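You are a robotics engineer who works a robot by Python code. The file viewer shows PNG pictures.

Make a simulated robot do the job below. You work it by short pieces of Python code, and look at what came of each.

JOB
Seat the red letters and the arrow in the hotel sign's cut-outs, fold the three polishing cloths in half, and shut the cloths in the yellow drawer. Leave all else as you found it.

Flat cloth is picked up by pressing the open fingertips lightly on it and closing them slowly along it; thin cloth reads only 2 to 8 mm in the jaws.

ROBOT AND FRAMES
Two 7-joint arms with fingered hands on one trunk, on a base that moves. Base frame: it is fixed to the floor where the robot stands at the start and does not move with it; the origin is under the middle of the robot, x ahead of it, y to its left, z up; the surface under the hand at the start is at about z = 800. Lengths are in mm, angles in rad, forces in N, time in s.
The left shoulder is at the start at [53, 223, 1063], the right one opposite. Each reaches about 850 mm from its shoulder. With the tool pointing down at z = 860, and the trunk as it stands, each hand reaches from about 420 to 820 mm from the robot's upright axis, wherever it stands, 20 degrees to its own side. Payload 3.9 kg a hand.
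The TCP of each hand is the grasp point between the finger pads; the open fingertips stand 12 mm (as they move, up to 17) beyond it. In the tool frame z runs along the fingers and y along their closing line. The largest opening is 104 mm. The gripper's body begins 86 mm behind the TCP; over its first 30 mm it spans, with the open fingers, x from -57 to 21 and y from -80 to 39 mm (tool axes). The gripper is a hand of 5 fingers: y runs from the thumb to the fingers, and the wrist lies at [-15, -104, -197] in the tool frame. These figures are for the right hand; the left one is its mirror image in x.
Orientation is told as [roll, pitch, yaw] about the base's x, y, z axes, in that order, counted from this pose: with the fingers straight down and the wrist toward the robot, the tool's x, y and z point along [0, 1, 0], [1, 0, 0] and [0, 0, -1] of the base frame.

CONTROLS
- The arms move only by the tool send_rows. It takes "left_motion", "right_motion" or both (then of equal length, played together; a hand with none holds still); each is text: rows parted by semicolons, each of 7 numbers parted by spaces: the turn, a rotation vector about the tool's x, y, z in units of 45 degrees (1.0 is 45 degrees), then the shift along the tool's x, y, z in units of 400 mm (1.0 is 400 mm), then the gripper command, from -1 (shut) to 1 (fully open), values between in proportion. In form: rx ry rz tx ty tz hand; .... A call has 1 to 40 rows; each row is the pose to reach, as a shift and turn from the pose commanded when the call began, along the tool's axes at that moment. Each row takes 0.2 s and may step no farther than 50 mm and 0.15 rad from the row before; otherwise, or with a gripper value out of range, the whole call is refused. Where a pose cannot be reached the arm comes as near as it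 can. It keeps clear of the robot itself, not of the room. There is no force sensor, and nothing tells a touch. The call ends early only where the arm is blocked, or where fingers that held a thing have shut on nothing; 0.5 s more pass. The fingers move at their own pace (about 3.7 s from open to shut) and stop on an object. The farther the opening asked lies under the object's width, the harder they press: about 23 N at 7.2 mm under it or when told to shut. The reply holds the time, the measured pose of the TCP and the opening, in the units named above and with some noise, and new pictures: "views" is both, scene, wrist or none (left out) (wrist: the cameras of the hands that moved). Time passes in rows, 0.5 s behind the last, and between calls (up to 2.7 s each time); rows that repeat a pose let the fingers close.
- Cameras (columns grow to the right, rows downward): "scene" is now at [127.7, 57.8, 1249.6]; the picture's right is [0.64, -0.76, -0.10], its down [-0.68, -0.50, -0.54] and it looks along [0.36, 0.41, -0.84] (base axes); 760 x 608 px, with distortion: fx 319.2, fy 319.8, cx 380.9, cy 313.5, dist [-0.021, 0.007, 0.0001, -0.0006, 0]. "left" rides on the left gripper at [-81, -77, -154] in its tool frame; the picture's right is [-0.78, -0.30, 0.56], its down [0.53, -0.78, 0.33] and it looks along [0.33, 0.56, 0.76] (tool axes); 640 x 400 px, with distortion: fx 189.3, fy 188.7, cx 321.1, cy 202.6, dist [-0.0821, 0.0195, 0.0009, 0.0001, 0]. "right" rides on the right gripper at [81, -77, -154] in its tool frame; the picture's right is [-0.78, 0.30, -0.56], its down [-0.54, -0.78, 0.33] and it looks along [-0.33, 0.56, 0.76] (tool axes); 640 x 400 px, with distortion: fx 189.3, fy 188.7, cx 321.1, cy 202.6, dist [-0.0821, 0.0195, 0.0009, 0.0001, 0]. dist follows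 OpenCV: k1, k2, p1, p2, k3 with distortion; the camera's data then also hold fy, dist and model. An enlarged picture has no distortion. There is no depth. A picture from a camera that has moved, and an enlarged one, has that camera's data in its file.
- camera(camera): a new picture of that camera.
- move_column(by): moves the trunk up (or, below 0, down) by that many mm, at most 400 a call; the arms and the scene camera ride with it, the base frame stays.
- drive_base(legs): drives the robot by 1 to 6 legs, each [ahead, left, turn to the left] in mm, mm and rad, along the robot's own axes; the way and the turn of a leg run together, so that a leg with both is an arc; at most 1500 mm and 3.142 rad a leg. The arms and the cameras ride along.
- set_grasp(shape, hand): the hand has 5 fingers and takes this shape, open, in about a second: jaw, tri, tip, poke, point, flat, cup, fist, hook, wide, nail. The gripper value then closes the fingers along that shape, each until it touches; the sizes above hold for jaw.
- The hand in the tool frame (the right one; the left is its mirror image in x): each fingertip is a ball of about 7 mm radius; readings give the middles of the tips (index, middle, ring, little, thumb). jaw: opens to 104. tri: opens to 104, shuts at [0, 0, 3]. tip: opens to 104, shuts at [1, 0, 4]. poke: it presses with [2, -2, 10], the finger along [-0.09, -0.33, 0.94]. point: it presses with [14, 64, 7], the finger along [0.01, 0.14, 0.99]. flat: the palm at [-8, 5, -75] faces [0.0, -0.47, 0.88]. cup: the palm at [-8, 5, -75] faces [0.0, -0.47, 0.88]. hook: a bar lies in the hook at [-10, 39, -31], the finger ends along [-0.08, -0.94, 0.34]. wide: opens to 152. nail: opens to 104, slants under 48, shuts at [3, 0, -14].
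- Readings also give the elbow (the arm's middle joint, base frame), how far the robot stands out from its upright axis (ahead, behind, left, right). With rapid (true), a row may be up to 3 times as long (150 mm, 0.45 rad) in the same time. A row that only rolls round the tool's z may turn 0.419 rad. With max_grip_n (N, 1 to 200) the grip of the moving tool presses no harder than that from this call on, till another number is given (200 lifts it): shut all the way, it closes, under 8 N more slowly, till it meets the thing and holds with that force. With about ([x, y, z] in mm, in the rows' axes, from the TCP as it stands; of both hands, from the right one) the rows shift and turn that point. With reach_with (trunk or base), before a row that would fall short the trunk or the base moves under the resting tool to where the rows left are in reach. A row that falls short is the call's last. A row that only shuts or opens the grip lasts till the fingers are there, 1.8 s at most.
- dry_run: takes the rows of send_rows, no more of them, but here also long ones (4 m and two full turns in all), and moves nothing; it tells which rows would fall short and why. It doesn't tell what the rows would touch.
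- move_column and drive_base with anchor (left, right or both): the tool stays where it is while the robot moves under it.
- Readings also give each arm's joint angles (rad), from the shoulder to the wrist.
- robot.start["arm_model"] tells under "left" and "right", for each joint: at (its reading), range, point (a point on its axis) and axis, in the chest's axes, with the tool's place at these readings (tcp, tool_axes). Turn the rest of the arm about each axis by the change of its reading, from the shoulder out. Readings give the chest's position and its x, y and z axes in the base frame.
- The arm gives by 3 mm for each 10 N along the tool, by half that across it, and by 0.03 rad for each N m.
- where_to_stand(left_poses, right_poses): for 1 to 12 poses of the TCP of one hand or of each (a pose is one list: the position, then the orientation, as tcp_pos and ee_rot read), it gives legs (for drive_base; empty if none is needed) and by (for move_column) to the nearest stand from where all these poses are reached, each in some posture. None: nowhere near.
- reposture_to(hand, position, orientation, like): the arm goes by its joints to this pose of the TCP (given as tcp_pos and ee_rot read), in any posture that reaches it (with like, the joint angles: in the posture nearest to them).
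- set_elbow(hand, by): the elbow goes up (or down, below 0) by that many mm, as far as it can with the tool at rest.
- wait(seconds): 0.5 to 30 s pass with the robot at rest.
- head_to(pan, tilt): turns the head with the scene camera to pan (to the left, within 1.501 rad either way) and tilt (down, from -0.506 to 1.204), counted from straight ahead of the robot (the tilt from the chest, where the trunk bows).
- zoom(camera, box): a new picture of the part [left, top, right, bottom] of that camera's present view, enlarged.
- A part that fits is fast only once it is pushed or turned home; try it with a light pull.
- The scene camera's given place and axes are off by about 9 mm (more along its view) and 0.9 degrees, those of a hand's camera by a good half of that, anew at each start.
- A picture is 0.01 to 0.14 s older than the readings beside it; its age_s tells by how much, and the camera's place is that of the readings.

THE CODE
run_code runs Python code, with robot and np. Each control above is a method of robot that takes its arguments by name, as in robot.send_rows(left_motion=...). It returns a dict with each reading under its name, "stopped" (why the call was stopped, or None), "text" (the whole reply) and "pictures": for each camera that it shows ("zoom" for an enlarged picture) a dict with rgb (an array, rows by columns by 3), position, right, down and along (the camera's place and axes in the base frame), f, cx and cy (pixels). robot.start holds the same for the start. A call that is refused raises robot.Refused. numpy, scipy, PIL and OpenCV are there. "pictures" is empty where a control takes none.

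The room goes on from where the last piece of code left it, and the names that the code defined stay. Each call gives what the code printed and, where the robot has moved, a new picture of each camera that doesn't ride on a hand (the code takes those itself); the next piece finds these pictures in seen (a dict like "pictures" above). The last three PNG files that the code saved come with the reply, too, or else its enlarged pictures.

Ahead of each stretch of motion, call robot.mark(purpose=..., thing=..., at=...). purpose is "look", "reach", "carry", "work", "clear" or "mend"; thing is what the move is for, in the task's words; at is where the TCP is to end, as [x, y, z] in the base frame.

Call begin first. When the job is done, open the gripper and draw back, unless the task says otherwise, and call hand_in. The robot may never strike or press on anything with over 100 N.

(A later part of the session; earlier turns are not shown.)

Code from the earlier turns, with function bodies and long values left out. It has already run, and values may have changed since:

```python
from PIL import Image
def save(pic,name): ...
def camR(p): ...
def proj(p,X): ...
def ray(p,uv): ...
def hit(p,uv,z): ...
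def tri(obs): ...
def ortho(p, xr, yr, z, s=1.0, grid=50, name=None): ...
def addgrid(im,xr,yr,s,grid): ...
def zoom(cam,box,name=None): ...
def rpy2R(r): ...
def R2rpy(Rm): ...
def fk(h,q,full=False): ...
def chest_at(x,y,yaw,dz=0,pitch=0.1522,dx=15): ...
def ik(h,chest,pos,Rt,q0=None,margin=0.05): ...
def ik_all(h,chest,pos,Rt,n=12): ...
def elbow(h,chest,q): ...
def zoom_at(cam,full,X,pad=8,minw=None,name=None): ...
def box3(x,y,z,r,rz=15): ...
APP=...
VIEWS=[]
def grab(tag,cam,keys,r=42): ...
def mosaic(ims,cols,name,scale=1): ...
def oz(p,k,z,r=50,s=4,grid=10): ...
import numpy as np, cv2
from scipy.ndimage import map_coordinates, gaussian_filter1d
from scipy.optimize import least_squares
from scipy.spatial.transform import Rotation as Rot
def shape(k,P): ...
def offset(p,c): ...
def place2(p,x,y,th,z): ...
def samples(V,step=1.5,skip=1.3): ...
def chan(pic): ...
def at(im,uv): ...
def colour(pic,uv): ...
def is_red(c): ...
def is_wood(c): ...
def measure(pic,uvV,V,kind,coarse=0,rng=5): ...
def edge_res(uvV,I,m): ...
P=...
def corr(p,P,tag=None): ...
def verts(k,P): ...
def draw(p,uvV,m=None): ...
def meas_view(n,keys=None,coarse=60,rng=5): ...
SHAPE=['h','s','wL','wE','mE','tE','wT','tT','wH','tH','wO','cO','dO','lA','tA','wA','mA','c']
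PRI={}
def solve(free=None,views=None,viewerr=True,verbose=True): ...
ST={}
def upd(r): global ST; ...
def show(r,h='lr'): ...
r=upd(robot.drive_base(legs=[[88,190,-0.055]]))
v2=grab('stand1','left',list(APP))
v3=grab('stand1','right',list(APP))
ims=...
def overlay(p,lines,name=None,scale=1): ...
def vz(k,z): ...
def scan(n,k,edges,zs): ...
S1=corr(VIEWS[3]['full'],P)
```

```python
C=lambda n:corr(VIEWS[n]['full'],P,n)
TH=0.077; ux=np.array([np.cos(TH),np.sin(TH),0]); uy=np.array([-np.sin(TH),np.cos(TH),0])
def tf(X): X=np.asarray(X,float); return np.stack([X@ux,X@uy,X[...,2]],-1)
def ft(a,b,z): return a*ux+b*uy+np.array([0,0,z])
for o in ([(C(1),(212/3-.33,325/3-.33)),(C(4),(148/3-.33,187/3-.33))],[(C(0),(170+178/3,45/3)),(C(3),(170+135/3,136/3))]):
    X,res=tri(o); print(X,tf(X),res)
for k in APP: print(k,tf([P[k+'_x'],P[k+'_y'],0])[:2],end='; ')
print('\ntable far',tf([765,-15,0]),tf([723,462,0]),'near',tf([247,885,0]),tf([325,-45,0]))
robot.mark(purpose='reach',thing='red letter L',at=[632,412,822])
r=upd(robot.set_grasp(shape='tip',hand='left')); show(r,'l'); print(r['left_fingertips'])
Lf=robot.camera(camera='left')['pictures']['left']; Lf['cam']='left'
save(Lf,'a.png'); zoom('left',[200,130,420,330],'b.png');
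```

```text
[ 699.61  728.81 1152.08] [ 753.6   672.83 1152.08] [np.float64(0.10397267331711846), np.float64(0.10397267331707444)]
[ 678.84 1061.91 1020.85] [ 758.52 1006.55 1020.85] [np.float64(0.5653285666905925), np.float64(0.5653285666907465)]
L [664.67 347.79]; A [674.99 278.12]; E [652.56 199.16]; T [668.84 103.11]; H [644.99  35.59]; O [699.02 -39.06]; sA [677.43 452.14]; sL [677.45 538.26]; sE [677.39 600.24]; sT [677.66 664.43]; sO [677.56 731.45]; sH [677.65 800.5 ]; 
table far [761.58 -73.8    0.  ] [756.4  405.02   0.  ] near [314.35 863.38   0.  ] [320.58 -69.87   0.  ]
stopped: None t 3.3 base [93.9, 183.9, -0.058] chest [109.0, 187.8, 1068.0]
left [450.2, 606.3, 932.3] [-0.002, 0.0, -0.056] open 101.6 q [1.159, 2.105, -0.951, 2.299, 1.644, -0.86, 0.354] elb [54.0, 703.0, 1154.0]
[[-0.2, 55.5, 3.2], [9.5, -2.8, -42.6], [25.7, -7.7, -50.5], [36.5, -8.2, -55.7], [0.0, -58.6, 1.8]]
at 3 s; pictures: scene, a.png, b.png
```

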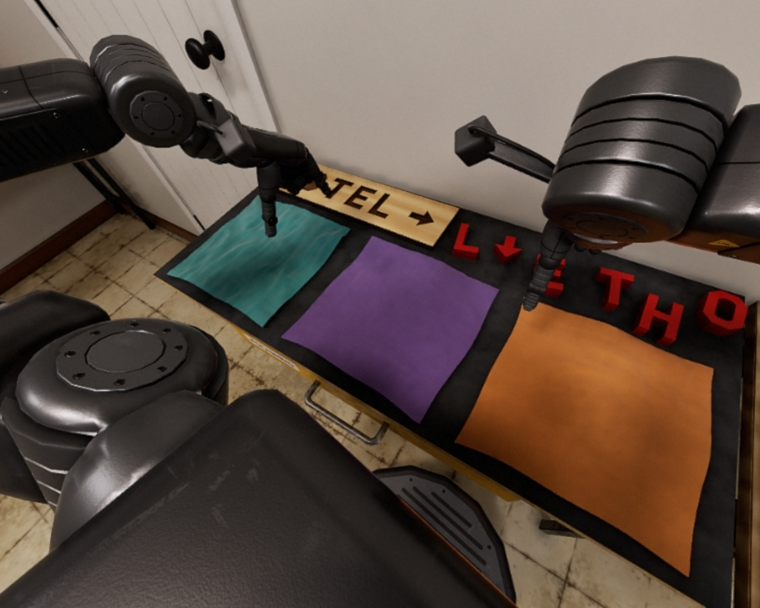

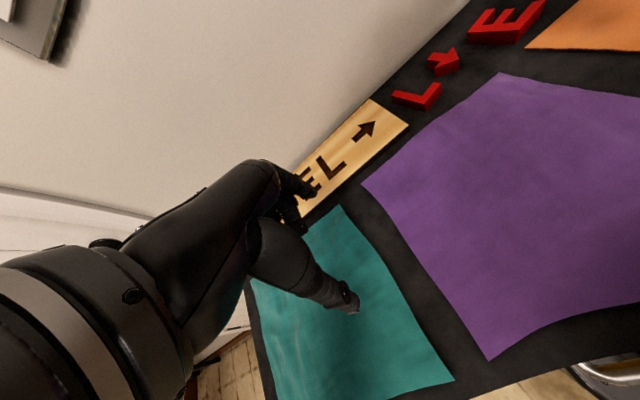

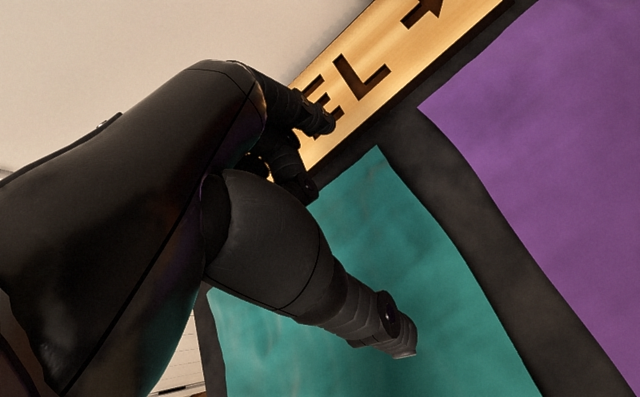

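```python
from scipy.spatial.transform import Slerp
from scipy.interpolate import PchipInterpolator
def meas(h): return np.array(ST[h+'_tcp_pos'],float), rpy2R(ST[h+'_ee_rot'])
def Ry(yaw,pitch=0,roll=0): return rpy2R([roll,pitch,yaw])
CMD={h:meas(h) for h in('left','right')}; GR={'left':1.0,'right':1.0}
def gval(mm,mx=104): return float(np.clip(2*mm/mx-1,-1,1))
def plan(start,wps,g0,step=42,rstep=0.125,n=None,ease=True,minrows=1):
    """wps: list of (pos,R,g). smooth curve through them -> list of (pos,R,g)"""
    Ps=np.array([start[0]]+[np.array(w[0],float) for w in wps]); Rs=[start[1]]+[w[1] for w in wps]; G=[g0]+[w[2] for w in wps]
    rv=np.array([Rot.from_matrix(Rm@start[1].T).as_rotvec() for Rm in Rs])
    d=np.maximum(np.linalg.norm(np.diff(Ps,axis=0),axis=1)/step,np.linalg.norm(np.diff(rv,axis=0),axis=1)/rstep)+1e-6
    s=np.r_[0,np.cumsum(d)]; Y=np.c_[Ps,rv]
    f=PchipInterpolator(s,Y) if len(s)>2 else (lambda t:Y[0]+(Y[1]-Y[0])*(np.asarray(t)/s[-1])[:,None])
    N=n or max(minrows,int(np.ceil(s[-1]))+(1 if ease and s[-1]>1.5 else 0))
    while True:
        w=np.ones(N)
        if ease and N>=3: w[0]=0.6; w[-1]=0.45
        t=np.cumsum(w)/w.sum()*s[-1]; y=f(t); yy=np.r_[Y[:1],y]
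        ok=np.linalg.norm(np.diff(yy[:,:3],axis=0),axis=1).max()<49 and np.linalg.norm(np.diff(yy[:,3:],axis=0),axis=1).max()<0.147
        if ok or n: break
        N+=1
    return [(y[i,:3],Rot.from_rotvec(y[i,3:]).as_matrix()@start[1],float(np.interp(t[i],s,G))) for i in range(N)]
def rows(ref,path):
    out=[]
    for p,Rm,g in path:
        rv=Rot.from_matrix(ref[1].T@Rm).as_rotvec()/(np.pi/4); t=ref[1].T@(np.array(p)-ref[0])/400
        out.append(' '.join(f'{a:.6f}' for a in [*rv,*t,np.clip(g,-1,1)]))
    return '; '.join(out)
def send(paths,refs,dry=False,**kw):
    args={h+'_motion':rows(refs[h],paths[h]) for h in paths}
    if dry:
        r=robot.dry_run(**args); print(r['text']); return r
    r=upd(robot.send_rows(**args,**kw))
    for h in paths:
        p,Rm,g=paths[h][-1]; CMD[h]=(np.array(p,float),Rm); GR[h]=g
    if r['stopped']:
        print('STOPPED',r['stopped'])
    show(r,''.join(h[0] for h in paths)); return r
def go(left=None,right=None,ref='meas',dry=False,hold=0,kw={},**pk):
    W={h:w for h,w in(('left',left),('right',right)) if w}
    refs={h:(meas(h) if ref=='meas' else CMD[h]) for h in W}
    paths={h:plan(refs[h],W[h],GR[h],**pk) for h in W}
    N=max(len(p) for p in paths.values())
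    paths={h:(paths[h] if len(paths[h])==N else plan(refs[h],W[h],GR[h],**{**pk,'n':N})) for h in W}
    for h in paths: paths[h]+= [paths[h][-1]]*hold
    return send(paths,refs,dry,**kw)
GOFF={'L':(0,14.5),'E':(0,4),'T':(0,0),'H':(0,16.5),'O':(0,0),'A':(0,12)}
def gpose(k,z,key=None):
    key=key or k; x,y,t=P[key+'_x'],P[key+'_y'],P[key+'_t']
    return place2(np.array([GOFF[k]],float),x,y,t,z)[0],t
p,t=gpose('L',862); print(p,t)
WL=[([560,480,915],Ry(0.17),gval(84)),(p,Ry(t),gval(84))]
WR=[([490,0,965],Ry(-0.1),1),([470,-240,960],Ry(-0.15),1)]
go(WL,WR,dry=True);
```

```text
[631.76 411.77 862.  ] 0.2926000822809953
every row is in reach
left fingertips at the last pose, as now bent (base frame): [[685.0, 427.0, 860.0], [626.0, 418.0, 906.0], [617.0, 432.0, 913.0], [612.0, 443.0, 919.0], [575.0, 394.0, 861.0]]
right fingertips at the last pose, as now bent (base frame): [[528.0, -244.0, 958.0], [526.0, -261.0, 957.0], [524.0, -278.0, 961.0], [520.0, -292.0, 980.0], [411.0, -232.0, 959.0]]
at 3 s; pictures: scene
```

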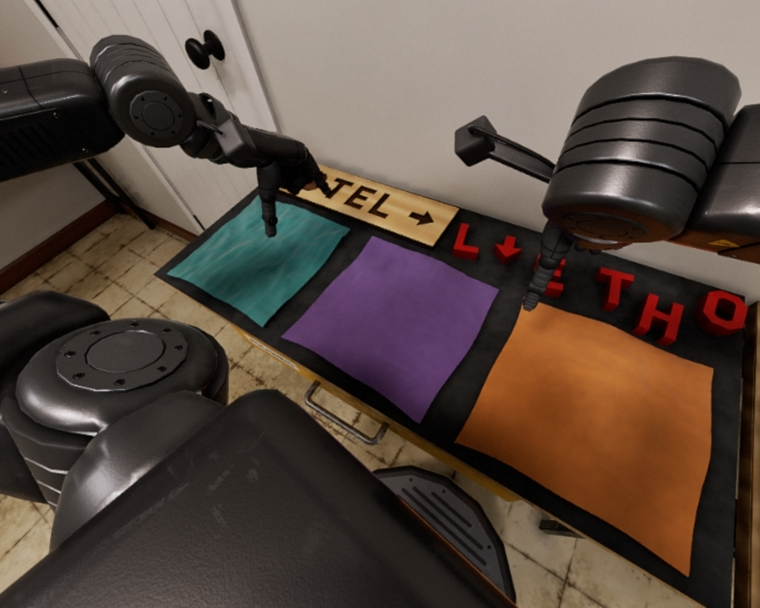

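```python
robot.mark(purpose='reach',thing='red letter L',at=[632,412,820])
WR=[([495,20,962],Ry(-0.1),1),([470,-190,965],Ry(-0.15),1)]
r=go(WL,WR); print(r['left_fingertips'])
v=grab('hoverL','left',['L','A','E','sA','T']); v2=grab('hoverL','scene',['L','A','E','T','H','O','sA','sL','sE','sT','sO','sH'])
save(v['full'],'a.png'); save(v['z']['L'],'b.png')
```

```text
stopped: None t 7.0 base [93.9, 183.9, -0.058] chest [109.8, 184.7, 1067.3]
left [631.5, 411.1, 862.6] [0.0, -0.002, 0.295] open 85.7 q [1.154, 0.857, -0.857, 2.037, 0.703, -1.751, 1.169] elb [371.0, 632.0, 951.0]
right [470.4, -191.5, 965.8] [0.002, -0.002, -0.145] open 103.6 q [1.887, 1.569, -1.326, 2.311, -1.772, 1.433, -2.309] elb [136.0, -368.0, 1070.0]
[[-0.1, 48.3, 3.8], [9.5, -4.4, -47.0], [25.2, -6.4, -55.2], [35.9, -7.7, -62.3], [-0.7, -49.7, 3.0]]
at 7 s; pictures: scene, a.png, b.png
```

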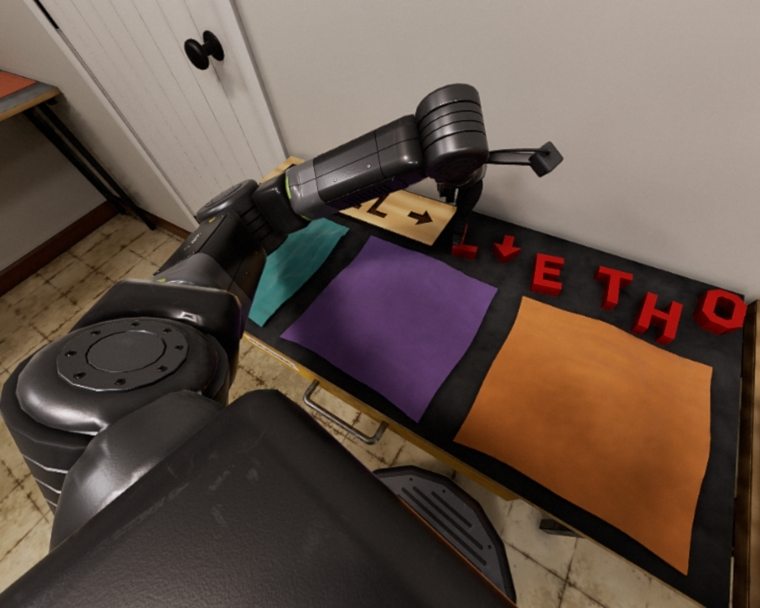

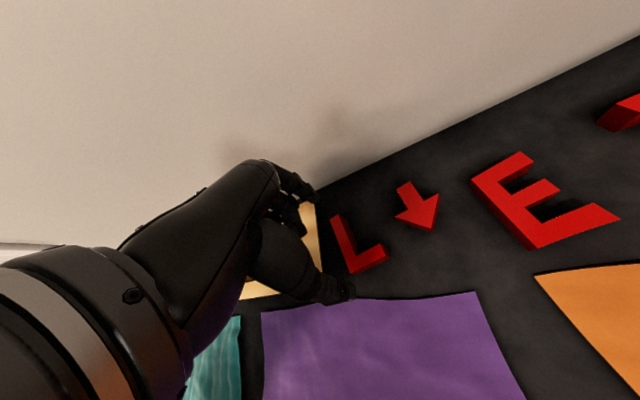

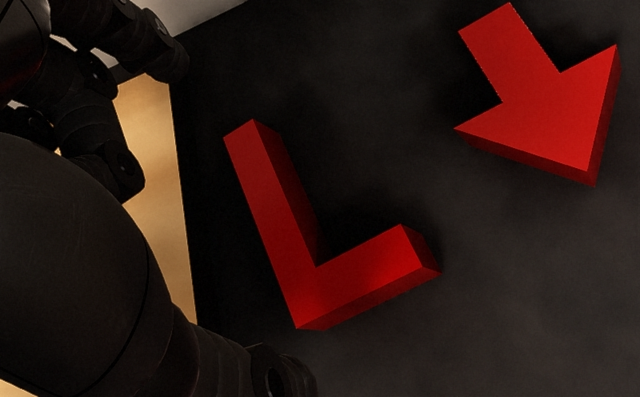

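```python
for k in ('sA','T'): VIEWS[6]['z'].pop(k,None)
for k in ('L','sE','sT','sO','sH','sL'): VIEWS[7]['z'].pop(k,None)
VIEWS[6]['sig']=(0.6,1.5)
for n in (6,7): meas_view(n,coarse=30)
solve(verbose=False)
for n in (6,7): meas_view(n,coarse=0,rng=4)
solve();
for n in (6,7): print(n,np.array([P[f'v{n}_{i}'] for i in range(6)]))
def tips(h):
    p,Rm=meas(h); return p+np.array(ST[h+'_fingertips'])@Rm.T
def ball(p,X,r=7):
    d=X-p['position']; d/=np.linalg.norm(d); a=np.cross(d,[0,0,1.]); a/=np.linalg.norm(a); b=np.cross(d,a)
    t=np.linspace(0,2*np.pi,40,endpoint=False); return X+r*(np.outer(np.cos(t),a)+np.outer(np.sin(t),b))
def bright(p,g=0.5):
    q=dict(p); q['rgb']=((p['rgb']/255.)**g*255).astype(np.uint8); return q
def tipviews(h,cams,idx=(0,4),minw=50):
    ims=[]
    for cam in cams:
        full=robot.camera(camera=cam)['pictures'][cam]
        for i in idx:
            X=tips(h)[i]; z=zoom_at(cam,full,[X],pad=5,minw=minw); q=bright(corr(z,P))
            ims.append(overlay(q,[(ball(q,X),(0,255,0))]))
    return ims
mosaic(tipviews('left',['left','scene']),2,'a.png',0.8)
```

```text
rms 0L:0.11 0A:0.16 0E:0.12 0sA:0.09 0sL:0.08 0sE:0.07 0sT:0.05 0sO:0.05 0sH:0.06 1L:0.07 1A:0.09 1E:0.04 1T:0.07 1sA:0.05 2L:0.12 2A:0.10 2E:0.08 2T:0.11 2H:0.09 2O:0.10 3L:0.21 3A:0.16 3T:0.16 3H:0.11 3O:0.09 3sA:0.25 3sL:0.09 3sE:0.08 4L:0.06 4A:0.09 4E:0.06 4sA:0.10 4sL:0.08 5L:0.07 5A:0.06 5E:0.06 5sA:0.14 5sL:0.14 6L:0.09 6A:0.09 6E:0.07 7A:0.14 7E:0.09 7T:0.08 7H:0.09 7O:0.08 7sA:0.09
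h=68.02 s=12.96 wL=42.00 wE=42.00 mE=37.00 tE=11.99 wT=48.00 tT=13.98 wH=46.00 tH=11.99 wO=47.99 cO=13.00 dO=13.00 lA=52.00 tA=15.99 wA=46.00 mA=0.01 c=0.70
zt=821.1±2.5 zs=816.1±2.5 scene0=-7.7±1.7 scene1=4.8±1.7 scene2=-1.1±2.4 scene3=-1.5±0.7 scene4=7.7±0.9 scene5=-1.7±1.2 left0=-2.1±1.8 left1=1.0±1.6 left2=8.0±2.3 left3=-11.2±1.1 left4=-0.5±0.8 left5=5.0±1.1 right0=3.4±1.8 right1=-2.4±1.5 right2=1.0±2.3 right3=1.4±1.1 right4=3.4±0.9 right5=-3.0±1.2
A 653.3 329.9 -1.3141 | E 636.9 249.5 0.2892 | H 641.8 85.8 0.0329 | L 637.7 398.6 0.2916 | O 701.3 15.5 -0.0250 | T 660.4 155.0 0.1881 | sA 642.5 503.6 0.0761 | sE 631.3 651.3 0.0765 | sH 616.3 851.0 0.0751 | sL 636.0 589.5 0.0760 | sO 621.5 782.1 0.0761 | sT 626.7 715.3 0.0754 | 
6 [-0.18  0.39  0.18 -0.53 -0.41  0.75]
7 [-0.11 -0.05 -0.01  0.02  0.04 -0.01]
at 7 s; pictures: a.png
```

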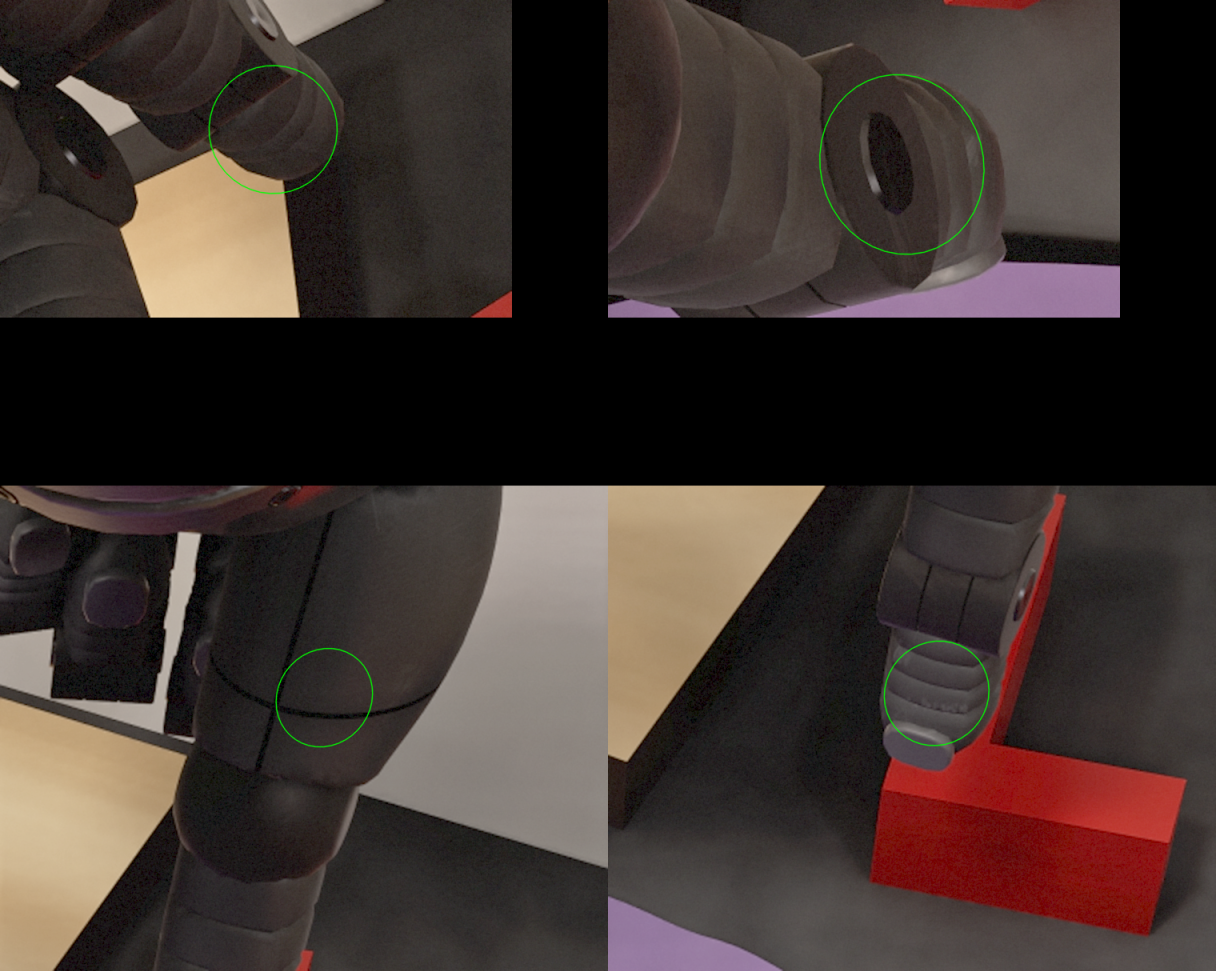

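```python
p,t=gpose('L',P['zt']-2)
r=go([(p+[0,0,12],Ry(t),gval(82)),(p,Ry(t),gval(82))],step=16)
def grip(h,g,n=1,**kw):
    return send({h:[(CMD[h][0],CMD[h][1],g)]*n},{h:CMD[h]},**kw)
r=grip('left',-1,max_grip_n=12); print(r['left_fingertips'])
v=grab('gripL','left',['L','A','E'])
save(v['z']['L'],'a.png')
z=zoom_at('scene',robot.camera(camera='scene')['pictures']['scene'],box3(*APP['L'],820,40),name='b.png')
```

```text
stopped: None t 8.2 base [93.9, 183.9, -0.058] chest [109.6, 184.7, 1067.4]
left [633.1, 412.4, 819.8] [0.002, 0.0, 0.29] open 81.2 q [1.065, 0.866, -0.888, 2.019, 0.63, -1.656, 1.182] elb [359.0, 634.0, 935.0]
stopped: None t 9.8 base [93.9, 183.9, -0.058] chest [109.6, 184.7, 1067.4]
left [633.0, 412.4, 820.1] [0.002, 0.0, 0.29] open 63.0 q [1.065, 0.866, -0.888, 2.019, 0.63, -1.658, 1.182] elb [359.0, 634.0, 935.0]
[[-0.3, 39.2, 4.4], [8.5, -3.5, -52.9], [25.2, -7.9, -61.3], [36.2, -7.7, -67.6], [0.8, -37.5, 3.4]]
at 10 s; pictures: scene, a.png, b.png
```

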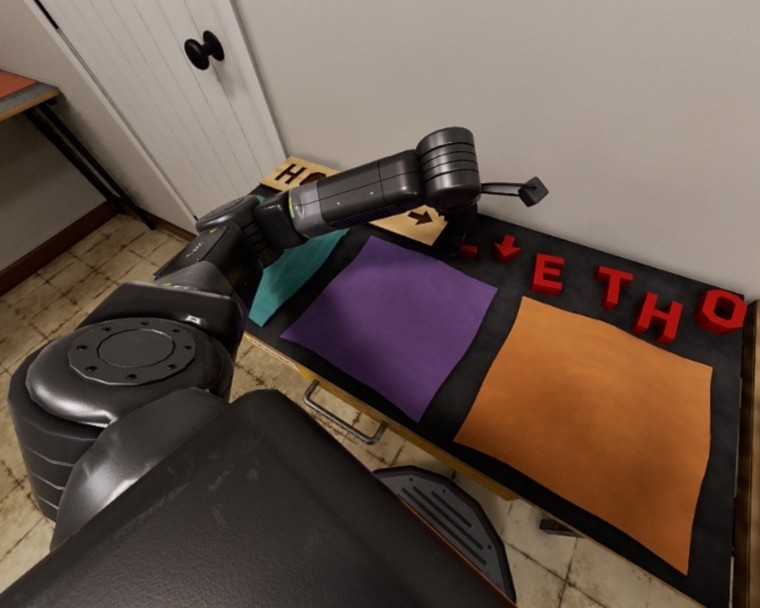

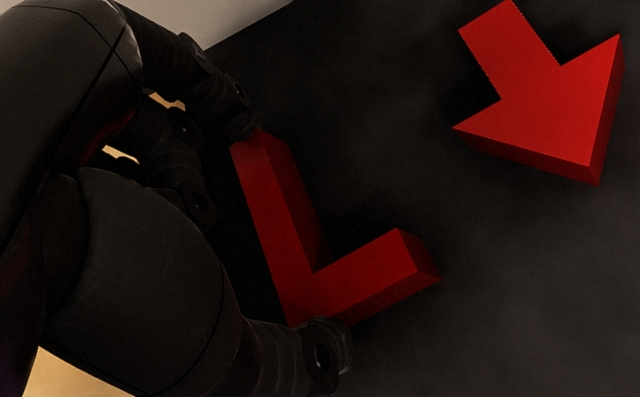

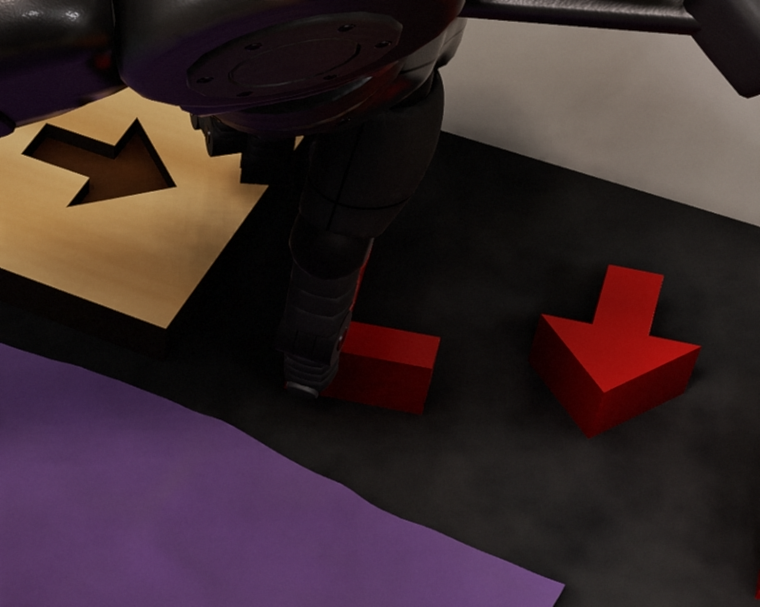

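```python
def is_red(c): return (c[...,0]>2.8*c[...,1])&(c[...,0]>40)
def V3(k,pos,Rm,dz=0):
    s=shape(k,P); return np.array(pos)+np.c_[s,np.full(len(s),dz)]@Rm.T
def fit_piece(p,k,pos,Rm,coarse=20,name=None,tag=None,tiltsig=0.1,zsig=10,q=None):
    """6-dof fit of the top face of piece k in zoom picture p"""
    q=q or corr(p,P,tag); pos=np.array(pos,float); z0=pos[2]
    for it,(co,rg) in enumerate(((coarse,7),(0,5),(0,3))):
        V=V3(k,pos,Rm); uv=proj(q,V); I,m,sh=measure(p,uv,V,'top',co,rg)
        def f(x):
            Rn=Rot.from_rotvec(x[3:]/100).as_matrix()@Rm
            return np.r_[edge_res(proj(q,V3(k,pos+x[:3],Rn)),I,m),0.3*Rn[2,:2]/tiltsig,0.3*(pos[2]+x[2]-z0)/zsig]
        s=least_squares(f,np.zeros(6)); s=least_squares(f,s.x,loss='cauchy',f_scale=0.4)
        pos=pos+s.x[:3]; Rm=Rot.from_rotvec(s.x[3:]/100).as_matrix()@Rm
    r=s.fun[:-3]; cov=np.linalg.inv(s.jac.T@s.jac)*0.3**2
    print(f'piece {k}: pos',pos.round(2),'rpy',Rot.from_matrix(Rm).as_euler('xyz').round(4).tolist(),f'n {len(r)} mad {1.48*np.median(np.abs(r)):.2f} in {np.mean(np.abs(r)<0.6):.2f} sd',np.sqrt(np.diag(cov)).round(2))
    if name: Image.fromarray(draw(bright(p,0.7),proj(q,V3(k,pos,Rm)),m[np.abs(r)<0.6])).save(name)
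    return pos,Rm
def Rz(t): return Rot.from_euler('z',t).as_matrix()
zL=VIEWS[8]['z'].pop('L'); VIEWS[8]['sig']=(0.6,1.5)
meas_view(8,coarse=20); solve(verbose=False); meas_view(8,coarse=0,rng=4); solve()
pos,Rm=fit_piece(zL,'L',[P['L_x'],P['L_y'],P['zt']],Rz(P['L_t']),name='a.png',tag=8)
pos,Rm=fit_piece(zL,'L',[P['L_x'],P['L_y'],P['zt']],Rz(P['L_t']),name='a.png')
print('tips in piece frame',(tips('left')[[0,4]]-pos)@Rm)
mosaic(tipviews('left',['left','scene']),2,'b.png',0.8)
```

```text
rms 0L:0.11 0A:0.16 0E:0.12 0sA:0.09 0sL:0.08 0sE:0.07 0sT:0.05 0sO:0.05 0sH:0.06 1L:0.06 1A:0.09 1E:0.04 1T:0.07 1sA:0.05 2L:0.12 2A:0.10 2E:0.07 2T:0.11 2H:0.09 2O:0.10 3L:0.20 3A:0.17 3T:0.16 3H:0.11 3O:0.09 3sA:0.25 3sL:0.09 3sE:0.08 4L:0.06 4A:0.09 4E:0.06 4sA:0.10 4sL:0.08 5L:0.07 5A:0.06 5E:0.06 5sA:0.14 5sL:0.14 6L:0.09 6A:0.10 6E:0.07 7A:0.14 7E:0.09 7T:0.08 7H:0.09 7O:0.08 7sA:0.09 8A:0.07 8E:0.08
h=68.02 s=12.96 wL=42.00 wE=42.00 mE=37.00 tE=11.99 wT=48.00 tT=13.98 wH=46.00 tH=11.99 wO=47.99 cO=13.00 dO=13.00 lA=52.00 tA=15.99 wA=46.00 mA=0.01 c=0.70
zt=821.0±2.5 zs=816.0±2.5 scene0=-7.7±1.6 scene1=4.4±1.6 scene2=-0.7±2.3 scene3=-1.5±0.7 scene4=7.8±0.9 scene5=-1.5±1.1 left0=-2.4±1.7 left1=0.9±1.5 left2=8.5±2.2 left3=-11.1±1.0 left4=-0.5±0.8 left5=5.2±1.1 right0=3.2±1.8 right1=-2.8±1.4 right2=1.2±2.2 right3=1.3±1.1 right4=3.5±0.9 right5=-2.8±1.2
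A 653.7 330.2 -1.3143 | E 637.3 249.7 0.2889 | H 642.1 86.1 0.0327 | L 638.2 398.9 0.2914 | O 701.7 15.8 -0.0252 | T 660.8 155.2 0.1879 | sA 643.0 503.9 0.0759 | sE 631.7 651.5 0.0764 | sH 616.8 851.2 0.0749 | sL 636.5 589.7 0.0759 | sO 622.0 782.4 0.0760 | sT 627.1 715.6 0.0752 | 
piece L: pos [637.92 399.2  821.11] rpy [-0.0007, -0.0015, 0.2944] n 121 mad 0.13 in 0.98 sd [0.06 0.12 0.23 0.37 0.24 0.1 ]
piece L: pos [638.11 398.9  821.04] rpy [-0.0013, -0.0017, 0.295] n 121 mad 0.13 in 0.98 sd [0.06 0.12 0.23 0.37 0.24 0.1 ]
tips in piece frame [[ 38.23  13.92  -5.38]
 [-38.46  15.41  -4.25]]
at 10 s; pictures: a.png, b.png
```

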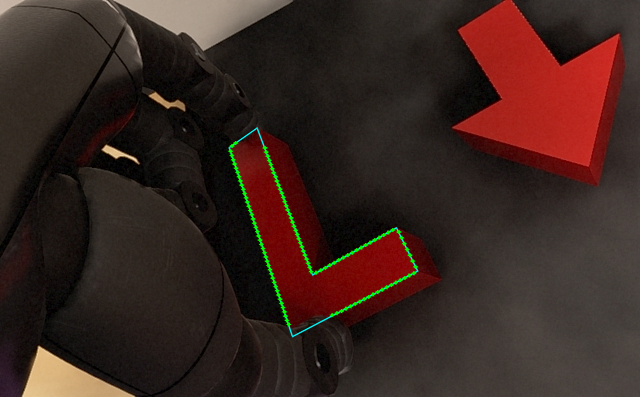

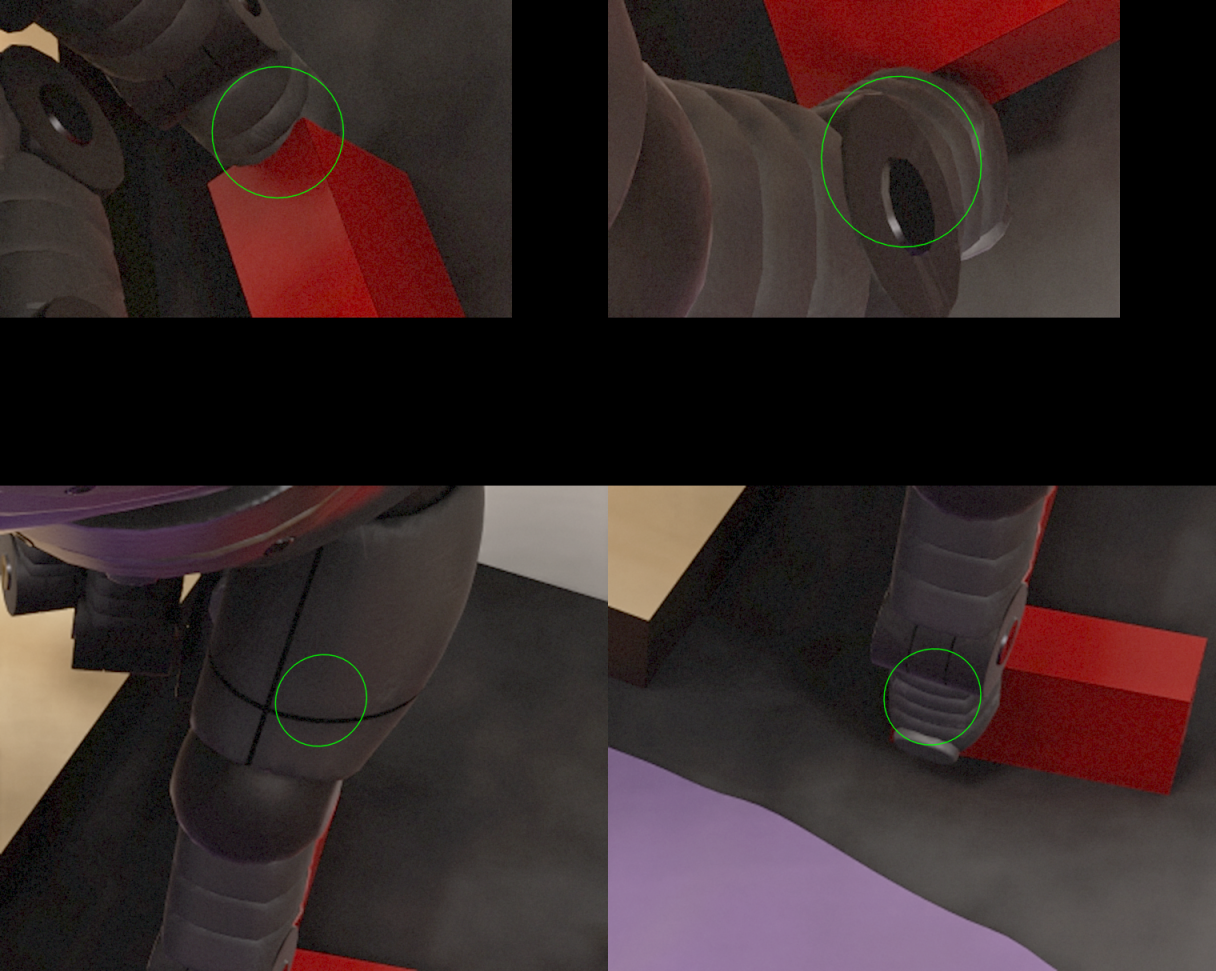

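```python
def moved(pose,pos,Rm,pos2,Rm2):
    D=Rm2@Rm.T; return (np.array(pos2)+D@(pose[0]-pos), D@pose[1])
def fit_hole(p,k,coarse=20,q=None):
    q=q or corr(p,P); key='s'+k; x0=np.array([P[key+'_x'],P[key+'_y'],P[key+'_t'],P['zs']]); x=x0.copy(); S=offset(shape(k,P),P['c'])
    for co,rg in((coarse,6),(0,4),(0,3)):
        V=place2(S,*x); I,m,sh=measure(p,proj(q,V),V,'hole',co,rg)
        f=lambda y:np.r_[edge_res(proj(q,place2(S,*y)),I,m),0.3*(y[3]-x0[3])/0.7,0.3*(y[2]-x0[2])/0.004,0.3*(y[:2]-x0[:2])/2]
        s=least_squares(f,x,loss='cauchy',f_scale=2 if co else 0.4,x_scale=[1,1,.01,1]); x=s.x
    r=s.fun[:-4]; print(f'hole {k}:',x.round(4).tolist(),'d',(x-x0).round(3).tolist(),f'n {len(r)} mad {1.48*np.median(np.abs(r)):.2f} in {np.mean(np.abs(r)<0.6):.2f}')
    return x,m[np.abs(r)<0.6],place2(S,*x)
HELD={}
def hold_rel(k,pos,Rm):
    tp,tR=meas('left'); HELD.update(k=k,p=tR.T@(pos-tp),R=tR.T@Rm)
def held_now():
    tp,tR=meas('left'); return tp+tR@HELD['p'],tR@HELD['R']
def look_seat(k,name='a.png',coarse=15):
    pos,Rm=held_now(); full=robot.camera(camera='left')['pictures']['left']; full['cam']='left'
    Vh=verts('s'+k,P); z=zoom_at('left',full,np.r_[V3(k,pos,Rm),Vh],pad=8); q=corr(z,P)
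    pos,Rm=fit_piece(z,k,pos,Rm,coarse,zsig=1.0,tiltsig=0.02); hold_rel(k,pos,Rm)
    x,m,Vh=fit_hole(z,k,coarse)
    B=V3(k,pos,Rm,-20); tgt=place2(shape(k,P),*x)
    print('bottom minus pocket: mean',(B-tgt).mean(0).round(2),'max xy',np.abs(B-tgt)[:,:2].max().round(2),'z range',(B[:,2]-x[3]).min().round(2),(B[:,2]-x[3]).max().round(2))
    im=overlay(bright(q,0.7),[(V3(k,pos,Rm),(0,255,255)),(B,(255,255,0)),(Vh,(0,255,0))],scale=2)
    for u in m: cv2.circle(im,tuple(np.round((u+.5)*2-.5).astype(int).tolist()),2,(0,0,255),-1)
    Image.fromarray(im).save(name)
    return pos,Rm,x
hold_rel('L',pos,Rm)
def carry(k,pos,Rm,gap=4,lift=48,mid=[],dry=False):
    key='s'+k; tp=np.array([P[key+'_x'],P[key+'_y'],P['zs']+20+gap]); T=moved(meas('left'),pos,Rm,tp,Rz(P[key+'_t'])); p0,R0=meas('left')
    d=T[0]-p0; d[2]=0; u=d/np.linalg.norm(d); zt=p0[2]+lift
    Rint=lambda f:Rot.from_rotvec(f*Rot.from_matrix(T[1]@R0.T).as_rotvec()).as_matrix()@R0
    a=p0+[0,0,26]; b=p0+u*35; b[2]=zt; c=T[0]-u*35; c[2]=zt
    W=[(a,R0,-1),(b,Rint(0.12),-1)]+mid+[(c,Rint(0.92),-1),(T[0],T[1],-1)]
    robot.mark(purpose='carry',thing={'A':'red arrow'}.get(k,'red letter '+k),at=(T[0]-[0,0,gap+6]).round().tolist())
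    return go(W,dry=dry,step=36)
r=carry('L',pos,Rm)
pos,Rm,x=look_seat('L')
```

```text
stopped: None t 12.5 base [93.9, 183.9, -0.058] chest [108.9, 185.6, 1068.3]
left [635.8, 602.8, 838.0] [0.004, 0.005, 0.073] open 63.0 q [0.904, 1.339, -0.7, 1.799, 1.089, -1.119, 0.565] elb [249.0, 717.0, 1009.0]
piece L: pos [637.82 588.93 838.72] rpy [0.0157, 0.0011, 0.081] n 53 mad 0.24 in 0.77 sd [0.12 0.17 0.33 0.47 0.41 0.16]
hole L: [636.2283, 589.3571, 0.0767, 816.0231] d [-0.261, -0.391, 0.001, 0.042] n 28 mad 0.17 in 0.93
bottom minus pocket: mean [ 1.54 -0.15  2.75] max xy 1.65 z range 2.4 3.07
at 13 s; pictures: scene, a.png
```

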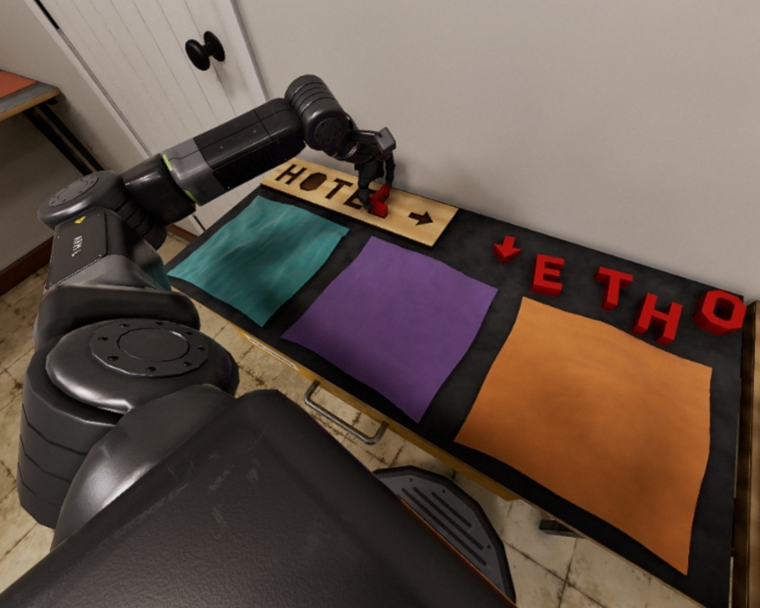

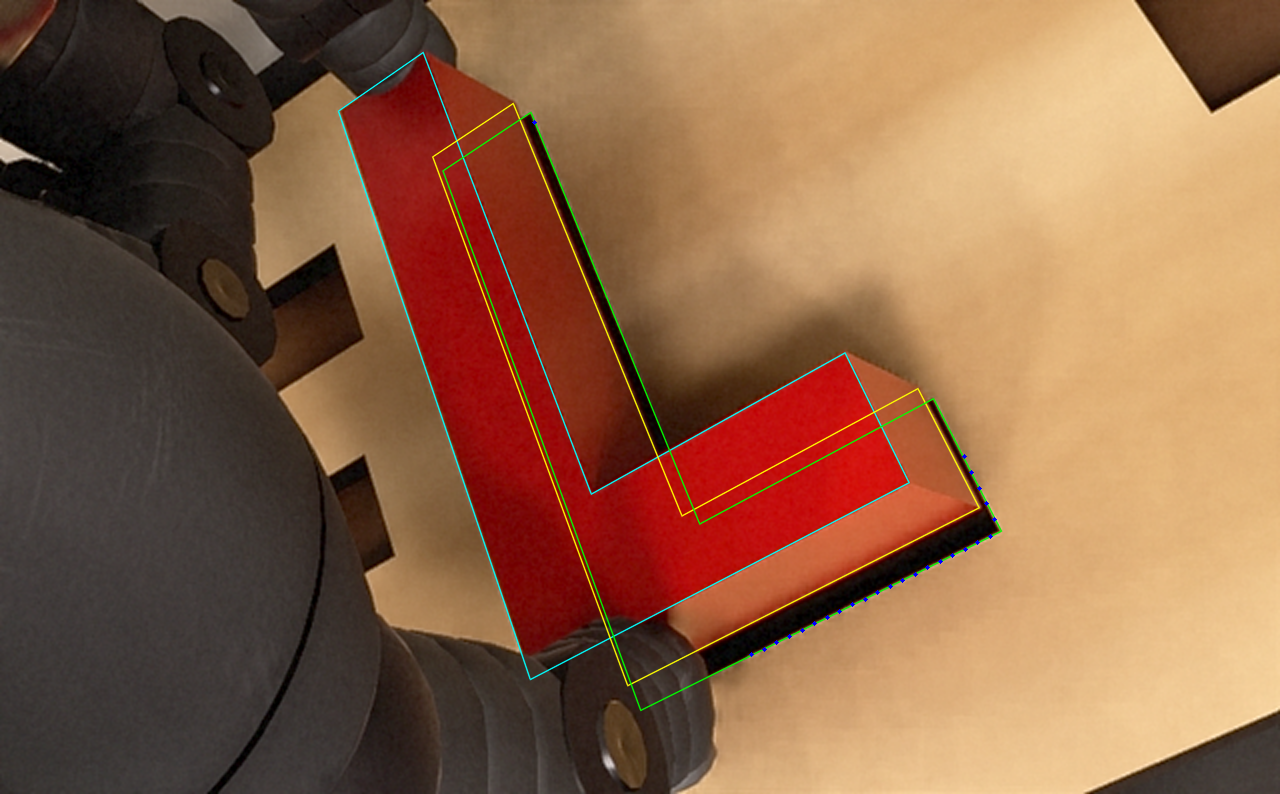

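```python
def lin(pic):
    if '_L' not in pic: pic['_L']=(pic['rgb'].astype(np.float32)/255)
    return pic['_L']
def cmeasure(pic,uvV,V,kind,rng,edges=None):
    """colour edge search. kind: top / bot / hole. n points out of the polygon"""
    I,T=samples(V,1.2,1.3)
    if edges is not None: s=np.isin(I,edges); I,T=I[s],T[s]
    if len(I)==0: return I,np.zeros((0,2))
    a=uvV[I]; b=uvV[(I+1)%len(V)]; p=a+(b-a)*T[:,None]
    e=b-a; e/=np.linalg.norm(e,axis=1,keepdims=True); n=np.stack([e[:,1],-e[:,0]],1)
    if np.sum(uvV[:,0]*np.roll(uvV[:,1],-1)-np.roll(uvV[:,0],-1)*uvV[:,1])<0: n=-n
    im=lin(pic); H,W=im.shape[:2]; ts=np.arange(-rng-6,rng+6.01,0.5)
    prof=np.stack([np.mean([at(im[...,c],p[:,None]+n[:,None]*ts[None,:,None]+e[:,None]*o) for o in(-1.5,0,1.5)],0) for c in range(3)],-1)
    g=np.linalg.norm(gaussian_filter1d(prof,1.6,axis=1,order=1)*2,axis=2); gl=np.linalg.norm(gaussian_filter1d(prof**2.2,1.6,axis=1,order=1)*2,axis=2)
    keep=[];M=[]
    for i in range(len(p)):
        best=None
        for j in range(12,len(ts)-12):
            if g[i,j]>0.012 and g[i,j]>=g[i,j-1] and g[i,j]>g[i,j+1]:
                ci=prof[i,j-6:j-3].mean(0)*255; co=prof[i,j+4:j+7].mean(0)*255
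                if kind=='top': ok=ci[0]>3.2*ci[1] and ci[0]>30
                elif kind=='bot': ok=ci[0]>1.9*ci[1] and ci[0]>30 and (co[0]<0.7*ci[0] or co[1]/max(co[0],1)>ci[1]/ci[0]+0.15)
                else: ok=co[0]>45 and co[1]>0.5*co[0] and co[2]<0.8*co[0] and ci[0]<0.66*co[0] and not(ci[0]>2.8*ci[1] and ci[0]>45)
                sc=g[i,j]/(1+(ts[j]/rng)**2)
                if ok and(best is None or sc>best[0]): best=(sc,j)
        if best is None: continue
        j=best[1]; w=gl[i,j-4:j+5]; w=np.clip(w-0.3*w.max(),0,None); t=(w*ts[j-4:j+5]).sum()/w.sum(); m=p[i]+n[i]*t
        if 6<m[0]<W-7 and 6<m[1]<H-7: keep.append(i); M.append(m)
    return I[keep],np.array(M).reshape(-1,2)
def facing(V,c):
    e=np.roll(V,-1,0)-V; n=np.stack([e[:,1],-e[:,0]],1); n/=np.linalg.norm(n,axis=1,keepdims=True)
    return np.where((n*(c[:2]-V[:,:2])).sum(1)>15)[0]
def fit_piece(p,k,pos,Rm,rngs=(12,6,3),q=None,tiltsig=0.03,zsig=2,bot=True):
    q=q or corr(p,P); pos=np.array(pos,float); z0=pos[2]
    for rg in rngs:
        V=V3(k,pos,Rm); I,m=cmeasure(p,proj(q,V),V,'top',rg)
        B=V3(k,pos,Rm,-20); Ib,mb=cmeasure(p,proj(q,B),B,'bot',min(rg,4),facing(B,q['position']) if (bot and rg<7) else [])
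        def f(x):
            Rn=Rot.from_rotvec(x[3:]/100).as_matrix()@Rm
            return np.r_[edge_res(proj(q,V3(k,pos+x[:3],Rn)),I,m),edge_res(proj(q,V3(k,pos+x[:3],Rn,-20)),Ib,mb),0.3*Rn[2,:2]/tiltsig,0.3*(pos[2]+x[2]-z0)/zsig]
        s=least_squares(f,np.zeros(6),loss='cauchy',f_scale=rg/2); s=least_squares(f,s.x,loss='cauchy',f_scale=0.4)
        pos=pos+s.x[:3]; Rm=Rot.from_rotvec(s.x[3:]/100).as_matrix()@Rm
    r=s.fun[:-3]; cov=np.linalg.inv(s.jac.T@s.jac)*0.3**2
    print(f'piece {k}: pos',pos.round(2),'rpy',Rot.from_matrix(Rm).as_euler('xyz').round(4).tolist(),f'n {len(I)}+{len(Ib)} mad {1.48*np.median(np.abs(r)):.2f} in {np.mean(np.abs(r)<0.6):.2f} sd',np.sqrt(np.diag(cov)).round(2))
    return pos,Rm,np.r_[m,mb][np.abs(r)<0.6]
def shifted(q,d):
    q=dict(q); Rc=camR(q); q['position']=q['position']+d[:3]; q['right'],q['down'],q['along']=Rc@Rot.from_rotvec(d[3:]/1000).as_matrix().T; return q
EMPTY=list('ALETOH')
def fit_view(zs,rngs=(8,4,3)):
    """zs: {pocket: zoom}. small pose error of this view against the sign"""
    d=np.zeros(6); Q={k:corr(z,P) for k,z in zs.items()}; Vs={k:verts('s'+k,P) for k in zs}
    for rg in rngs:
        Ms={k:cmeasure(zs[k],proj(shifted(Q[k],d),Vs[k]),Vs[k],'hole',rg) for k in zs}
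        f=lambda y:np.concatenate([edge_res(proj(shifted(Q[k],y),Vs[k]),*Ms[k]) for k in zs]+[0.3*y[:3]/0.6,0.3*y[3:]/1.2])
        s=least_squares(f,d,loss='cauchy',f_scale=rg/2); s=least_squares(f,s.x,loss='cauchy',f_scale=0.4); d=s.x
    o=0; good={}
    for k in zs:
        r=s.fun[o:o+len(Ms[k][0])]; o+=len(r); good[k]=Ms[k][1][np.abs(r)<0.6]; print(f'hole {k}: {len(good[k])}/{len(r)}',end='; ')
    print('view err',d.round(2)); return d,good
def look_seat(k,name='a.png',rngs=(12,6,3)):
    pos,Rm=held_now(); full=robot.camera(camera='left')['pictures']['left']; full['cam']='left'
    Vh=verts('s'+k,P); z=zoom_at('left',full,np.r_[V3(k,pos,Rm),Vh],pad=10); zs={k:z}
    for o in EMPTY:
        if o!=k and -170<P['s'+o+'_y']-P['s'+k+'_y']<0: zs[o]=zoom_at('left',full,verts('s'+o,P),pad=8)
    d,good=fit_view(zs); q=shifted(corr(z,P),d)
    pos,Rm,m=fit_piece(z,k,pos,Rm,rngs,q=q); hold_rel(k,pos,Rm)
    B=V3(k,pos,Rm,-20); tgt=place2(shape(k,P),P['s'+k+'_x'],P['s'+k+'_y'],P['s'+k+'_t'],P['zs'])
    print('bottom minus pocket: mean',(B-tgt).mean(0).round(2),'max xy',np.abs(B-tgt)[:,:2].max().round(2),'z range',(B[:,2]-P['zs']).min().round(2),(B[:,2]-P['zs']).max().round(2))
    im=overlay(bright(q,0.7),[(V3(k,pos,Rm),(0,255,255)),(B,(255,255,0)),(Vh,(0,255,0))],scale=1.5)
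    for u in np.r_[good[k],m]: cv2.circle(im,tuple(np.round((u+.5)*1.5-.5).astype(int).tolist()),2,(0,0,255),-1)
    Image.fromarray(im).save(name)
    return pos,Rm
pos,Rm=look_seat('L')
```

```text
hole L: 60/60; hole A: 135/135; view err [ 0.71 -0.52  0.23  3.95  2.71  0.88]
piece L: pos [637.93 588.82 839.46] rpy [0.013, 0.0033, 0.0793] n 158+74 mad 0.16 in 0.93 sd [0.02 0.04 0.07 0.09 0.07 0.05]
bottom minus pocket: mean [ 1.35 -0.7   3.54] max xy 1.44 z range 3.28 3.86
at 13 s; pictures: a.png
```

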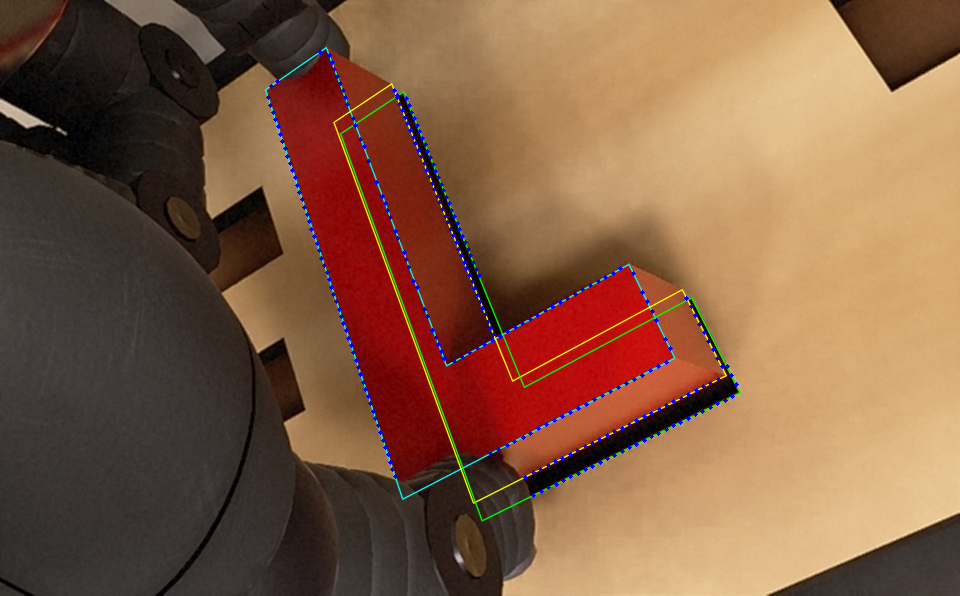

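```python
def nudge(k,pos,Rm,gap,pre=None,n=1,extra=(0,0),**kw):
    key='s'+k; tp=np.array([P[key+'_x']+extra[0],P[key+'_y']+extra[1],P['zs']+20]); path=[]
    for g in ([pre] if pre is not None else [])+(list(gap) if hasattr(gap,'__len__') else [gap]*n):
        T=moved(meas('left'),pos,Rm,tp+[0,0,g],Rz(P[key+'_t'])); path.append((T[0],T[1],GR['left']))
    return send({'left':path},{'left':meas('left')},**kw)
# use the picture's view of the piece; express it relative to the measured tool
r=nudge('L',pos,Rm,1.0)
HELD0=dict(HELD)
pos,Rm=look_seat('L',rngs=(8,4,3))
```

```text
stopped: None t 13.1 base [93.9, 183.9, -0.058] chest [108.7, 185.7, 1068.3]
left [634.3, 604.1, 836.3] [-0.011, -0.004, 0.066] open 63.0 q [0.885, 1.358, -0.698, 1.801, 1.108, -1.079, 0.559] elb [244.0, 719.0, 1012.0]
hole L: 73/73; hole A: 135/135; view err [ 1.   -0.31  0.3   3.18  4.91  0.56]
piece L: pos [636.43 590.27 837.76] rpy [0.0027, -0.0029, 0.0707] n 158+74 mad 0.19 in 0.91 sd [0.02 0.04 0.07 0.1  0.07 0.05]
bottom minus pocket: mean [0.   0.62 1.76] max xy 0.76 z range 1.62 1.93
at 13 s; pictures: scene, a.png
```

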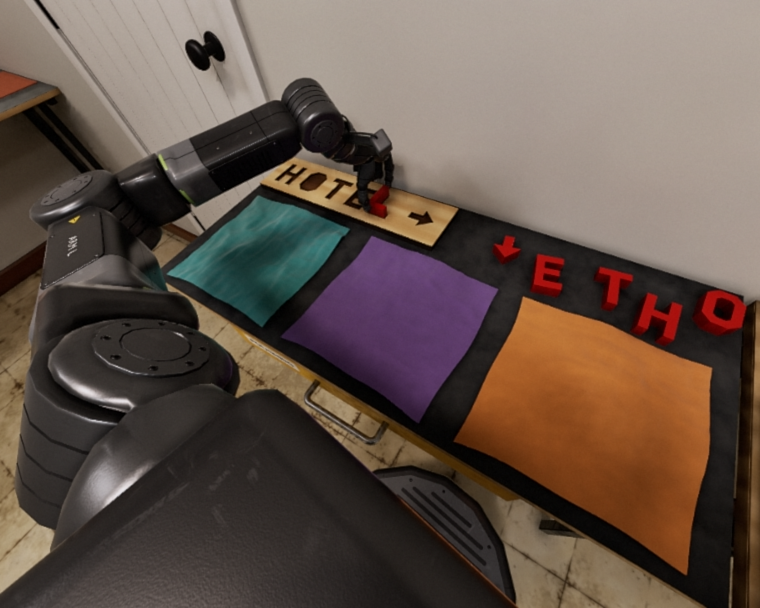

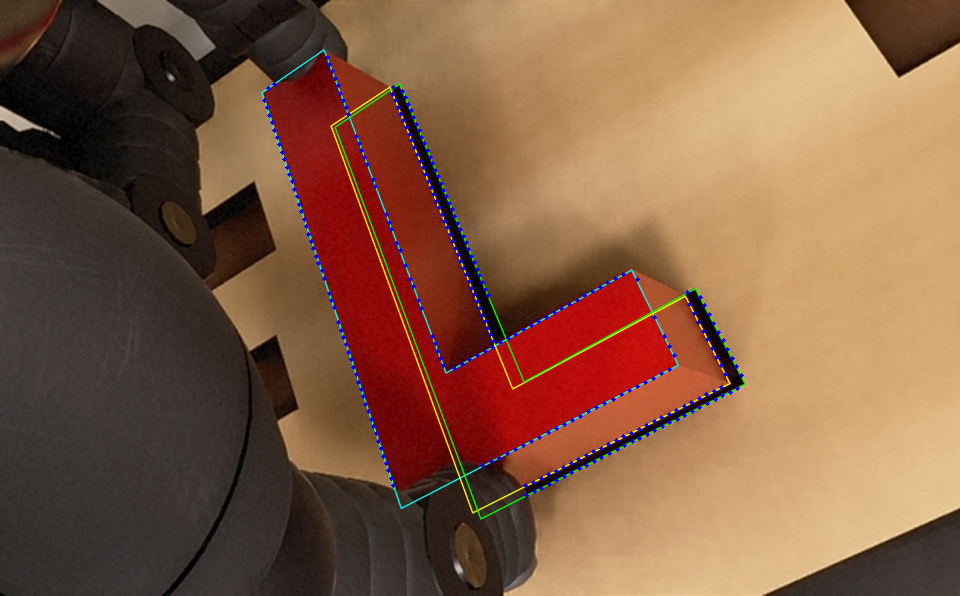

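```python
robot.mark(purpose='work',thing='red letter L',at=[634,603,828])
r=nudge('L',pos,Rm,[1.0,-0.8,-2.8,-4.8,-6.3])
pos,Rm=look_seat('L',rngs=(12,6,3))
```

```text
stopped: None t 14.3 base [93.9, 183.9, -0.058] chest [108.7, 185.5, 1068.4]
left [633.9, 603.5, 828.6] [-0.016, 0.003, 0.075] open 63.0 q [0.873, 1.353, -0.703, 1.796, 1.1, -1.07, 0.571] elb [245.0, 719.0, 1010.0]
hole L: 21/21; hole A: 135/135; view err [ 0.6  -0.48  0.23  3.95  2.58  0.61]
piece L: pos [636.57 590.29 828.54] rpy [0.0278, -0.0025, 0.0784] n 163+9 mad 0.48 in 0.70 sd [0.03 0.04 0.09 0.2  0.17 0.08]
bottom minus pocket: mean [ 0.08  1.08 -7.37] max xy 1.18 z range -8.1 -6.76
at 14 s; pictures: scene, a.png
```

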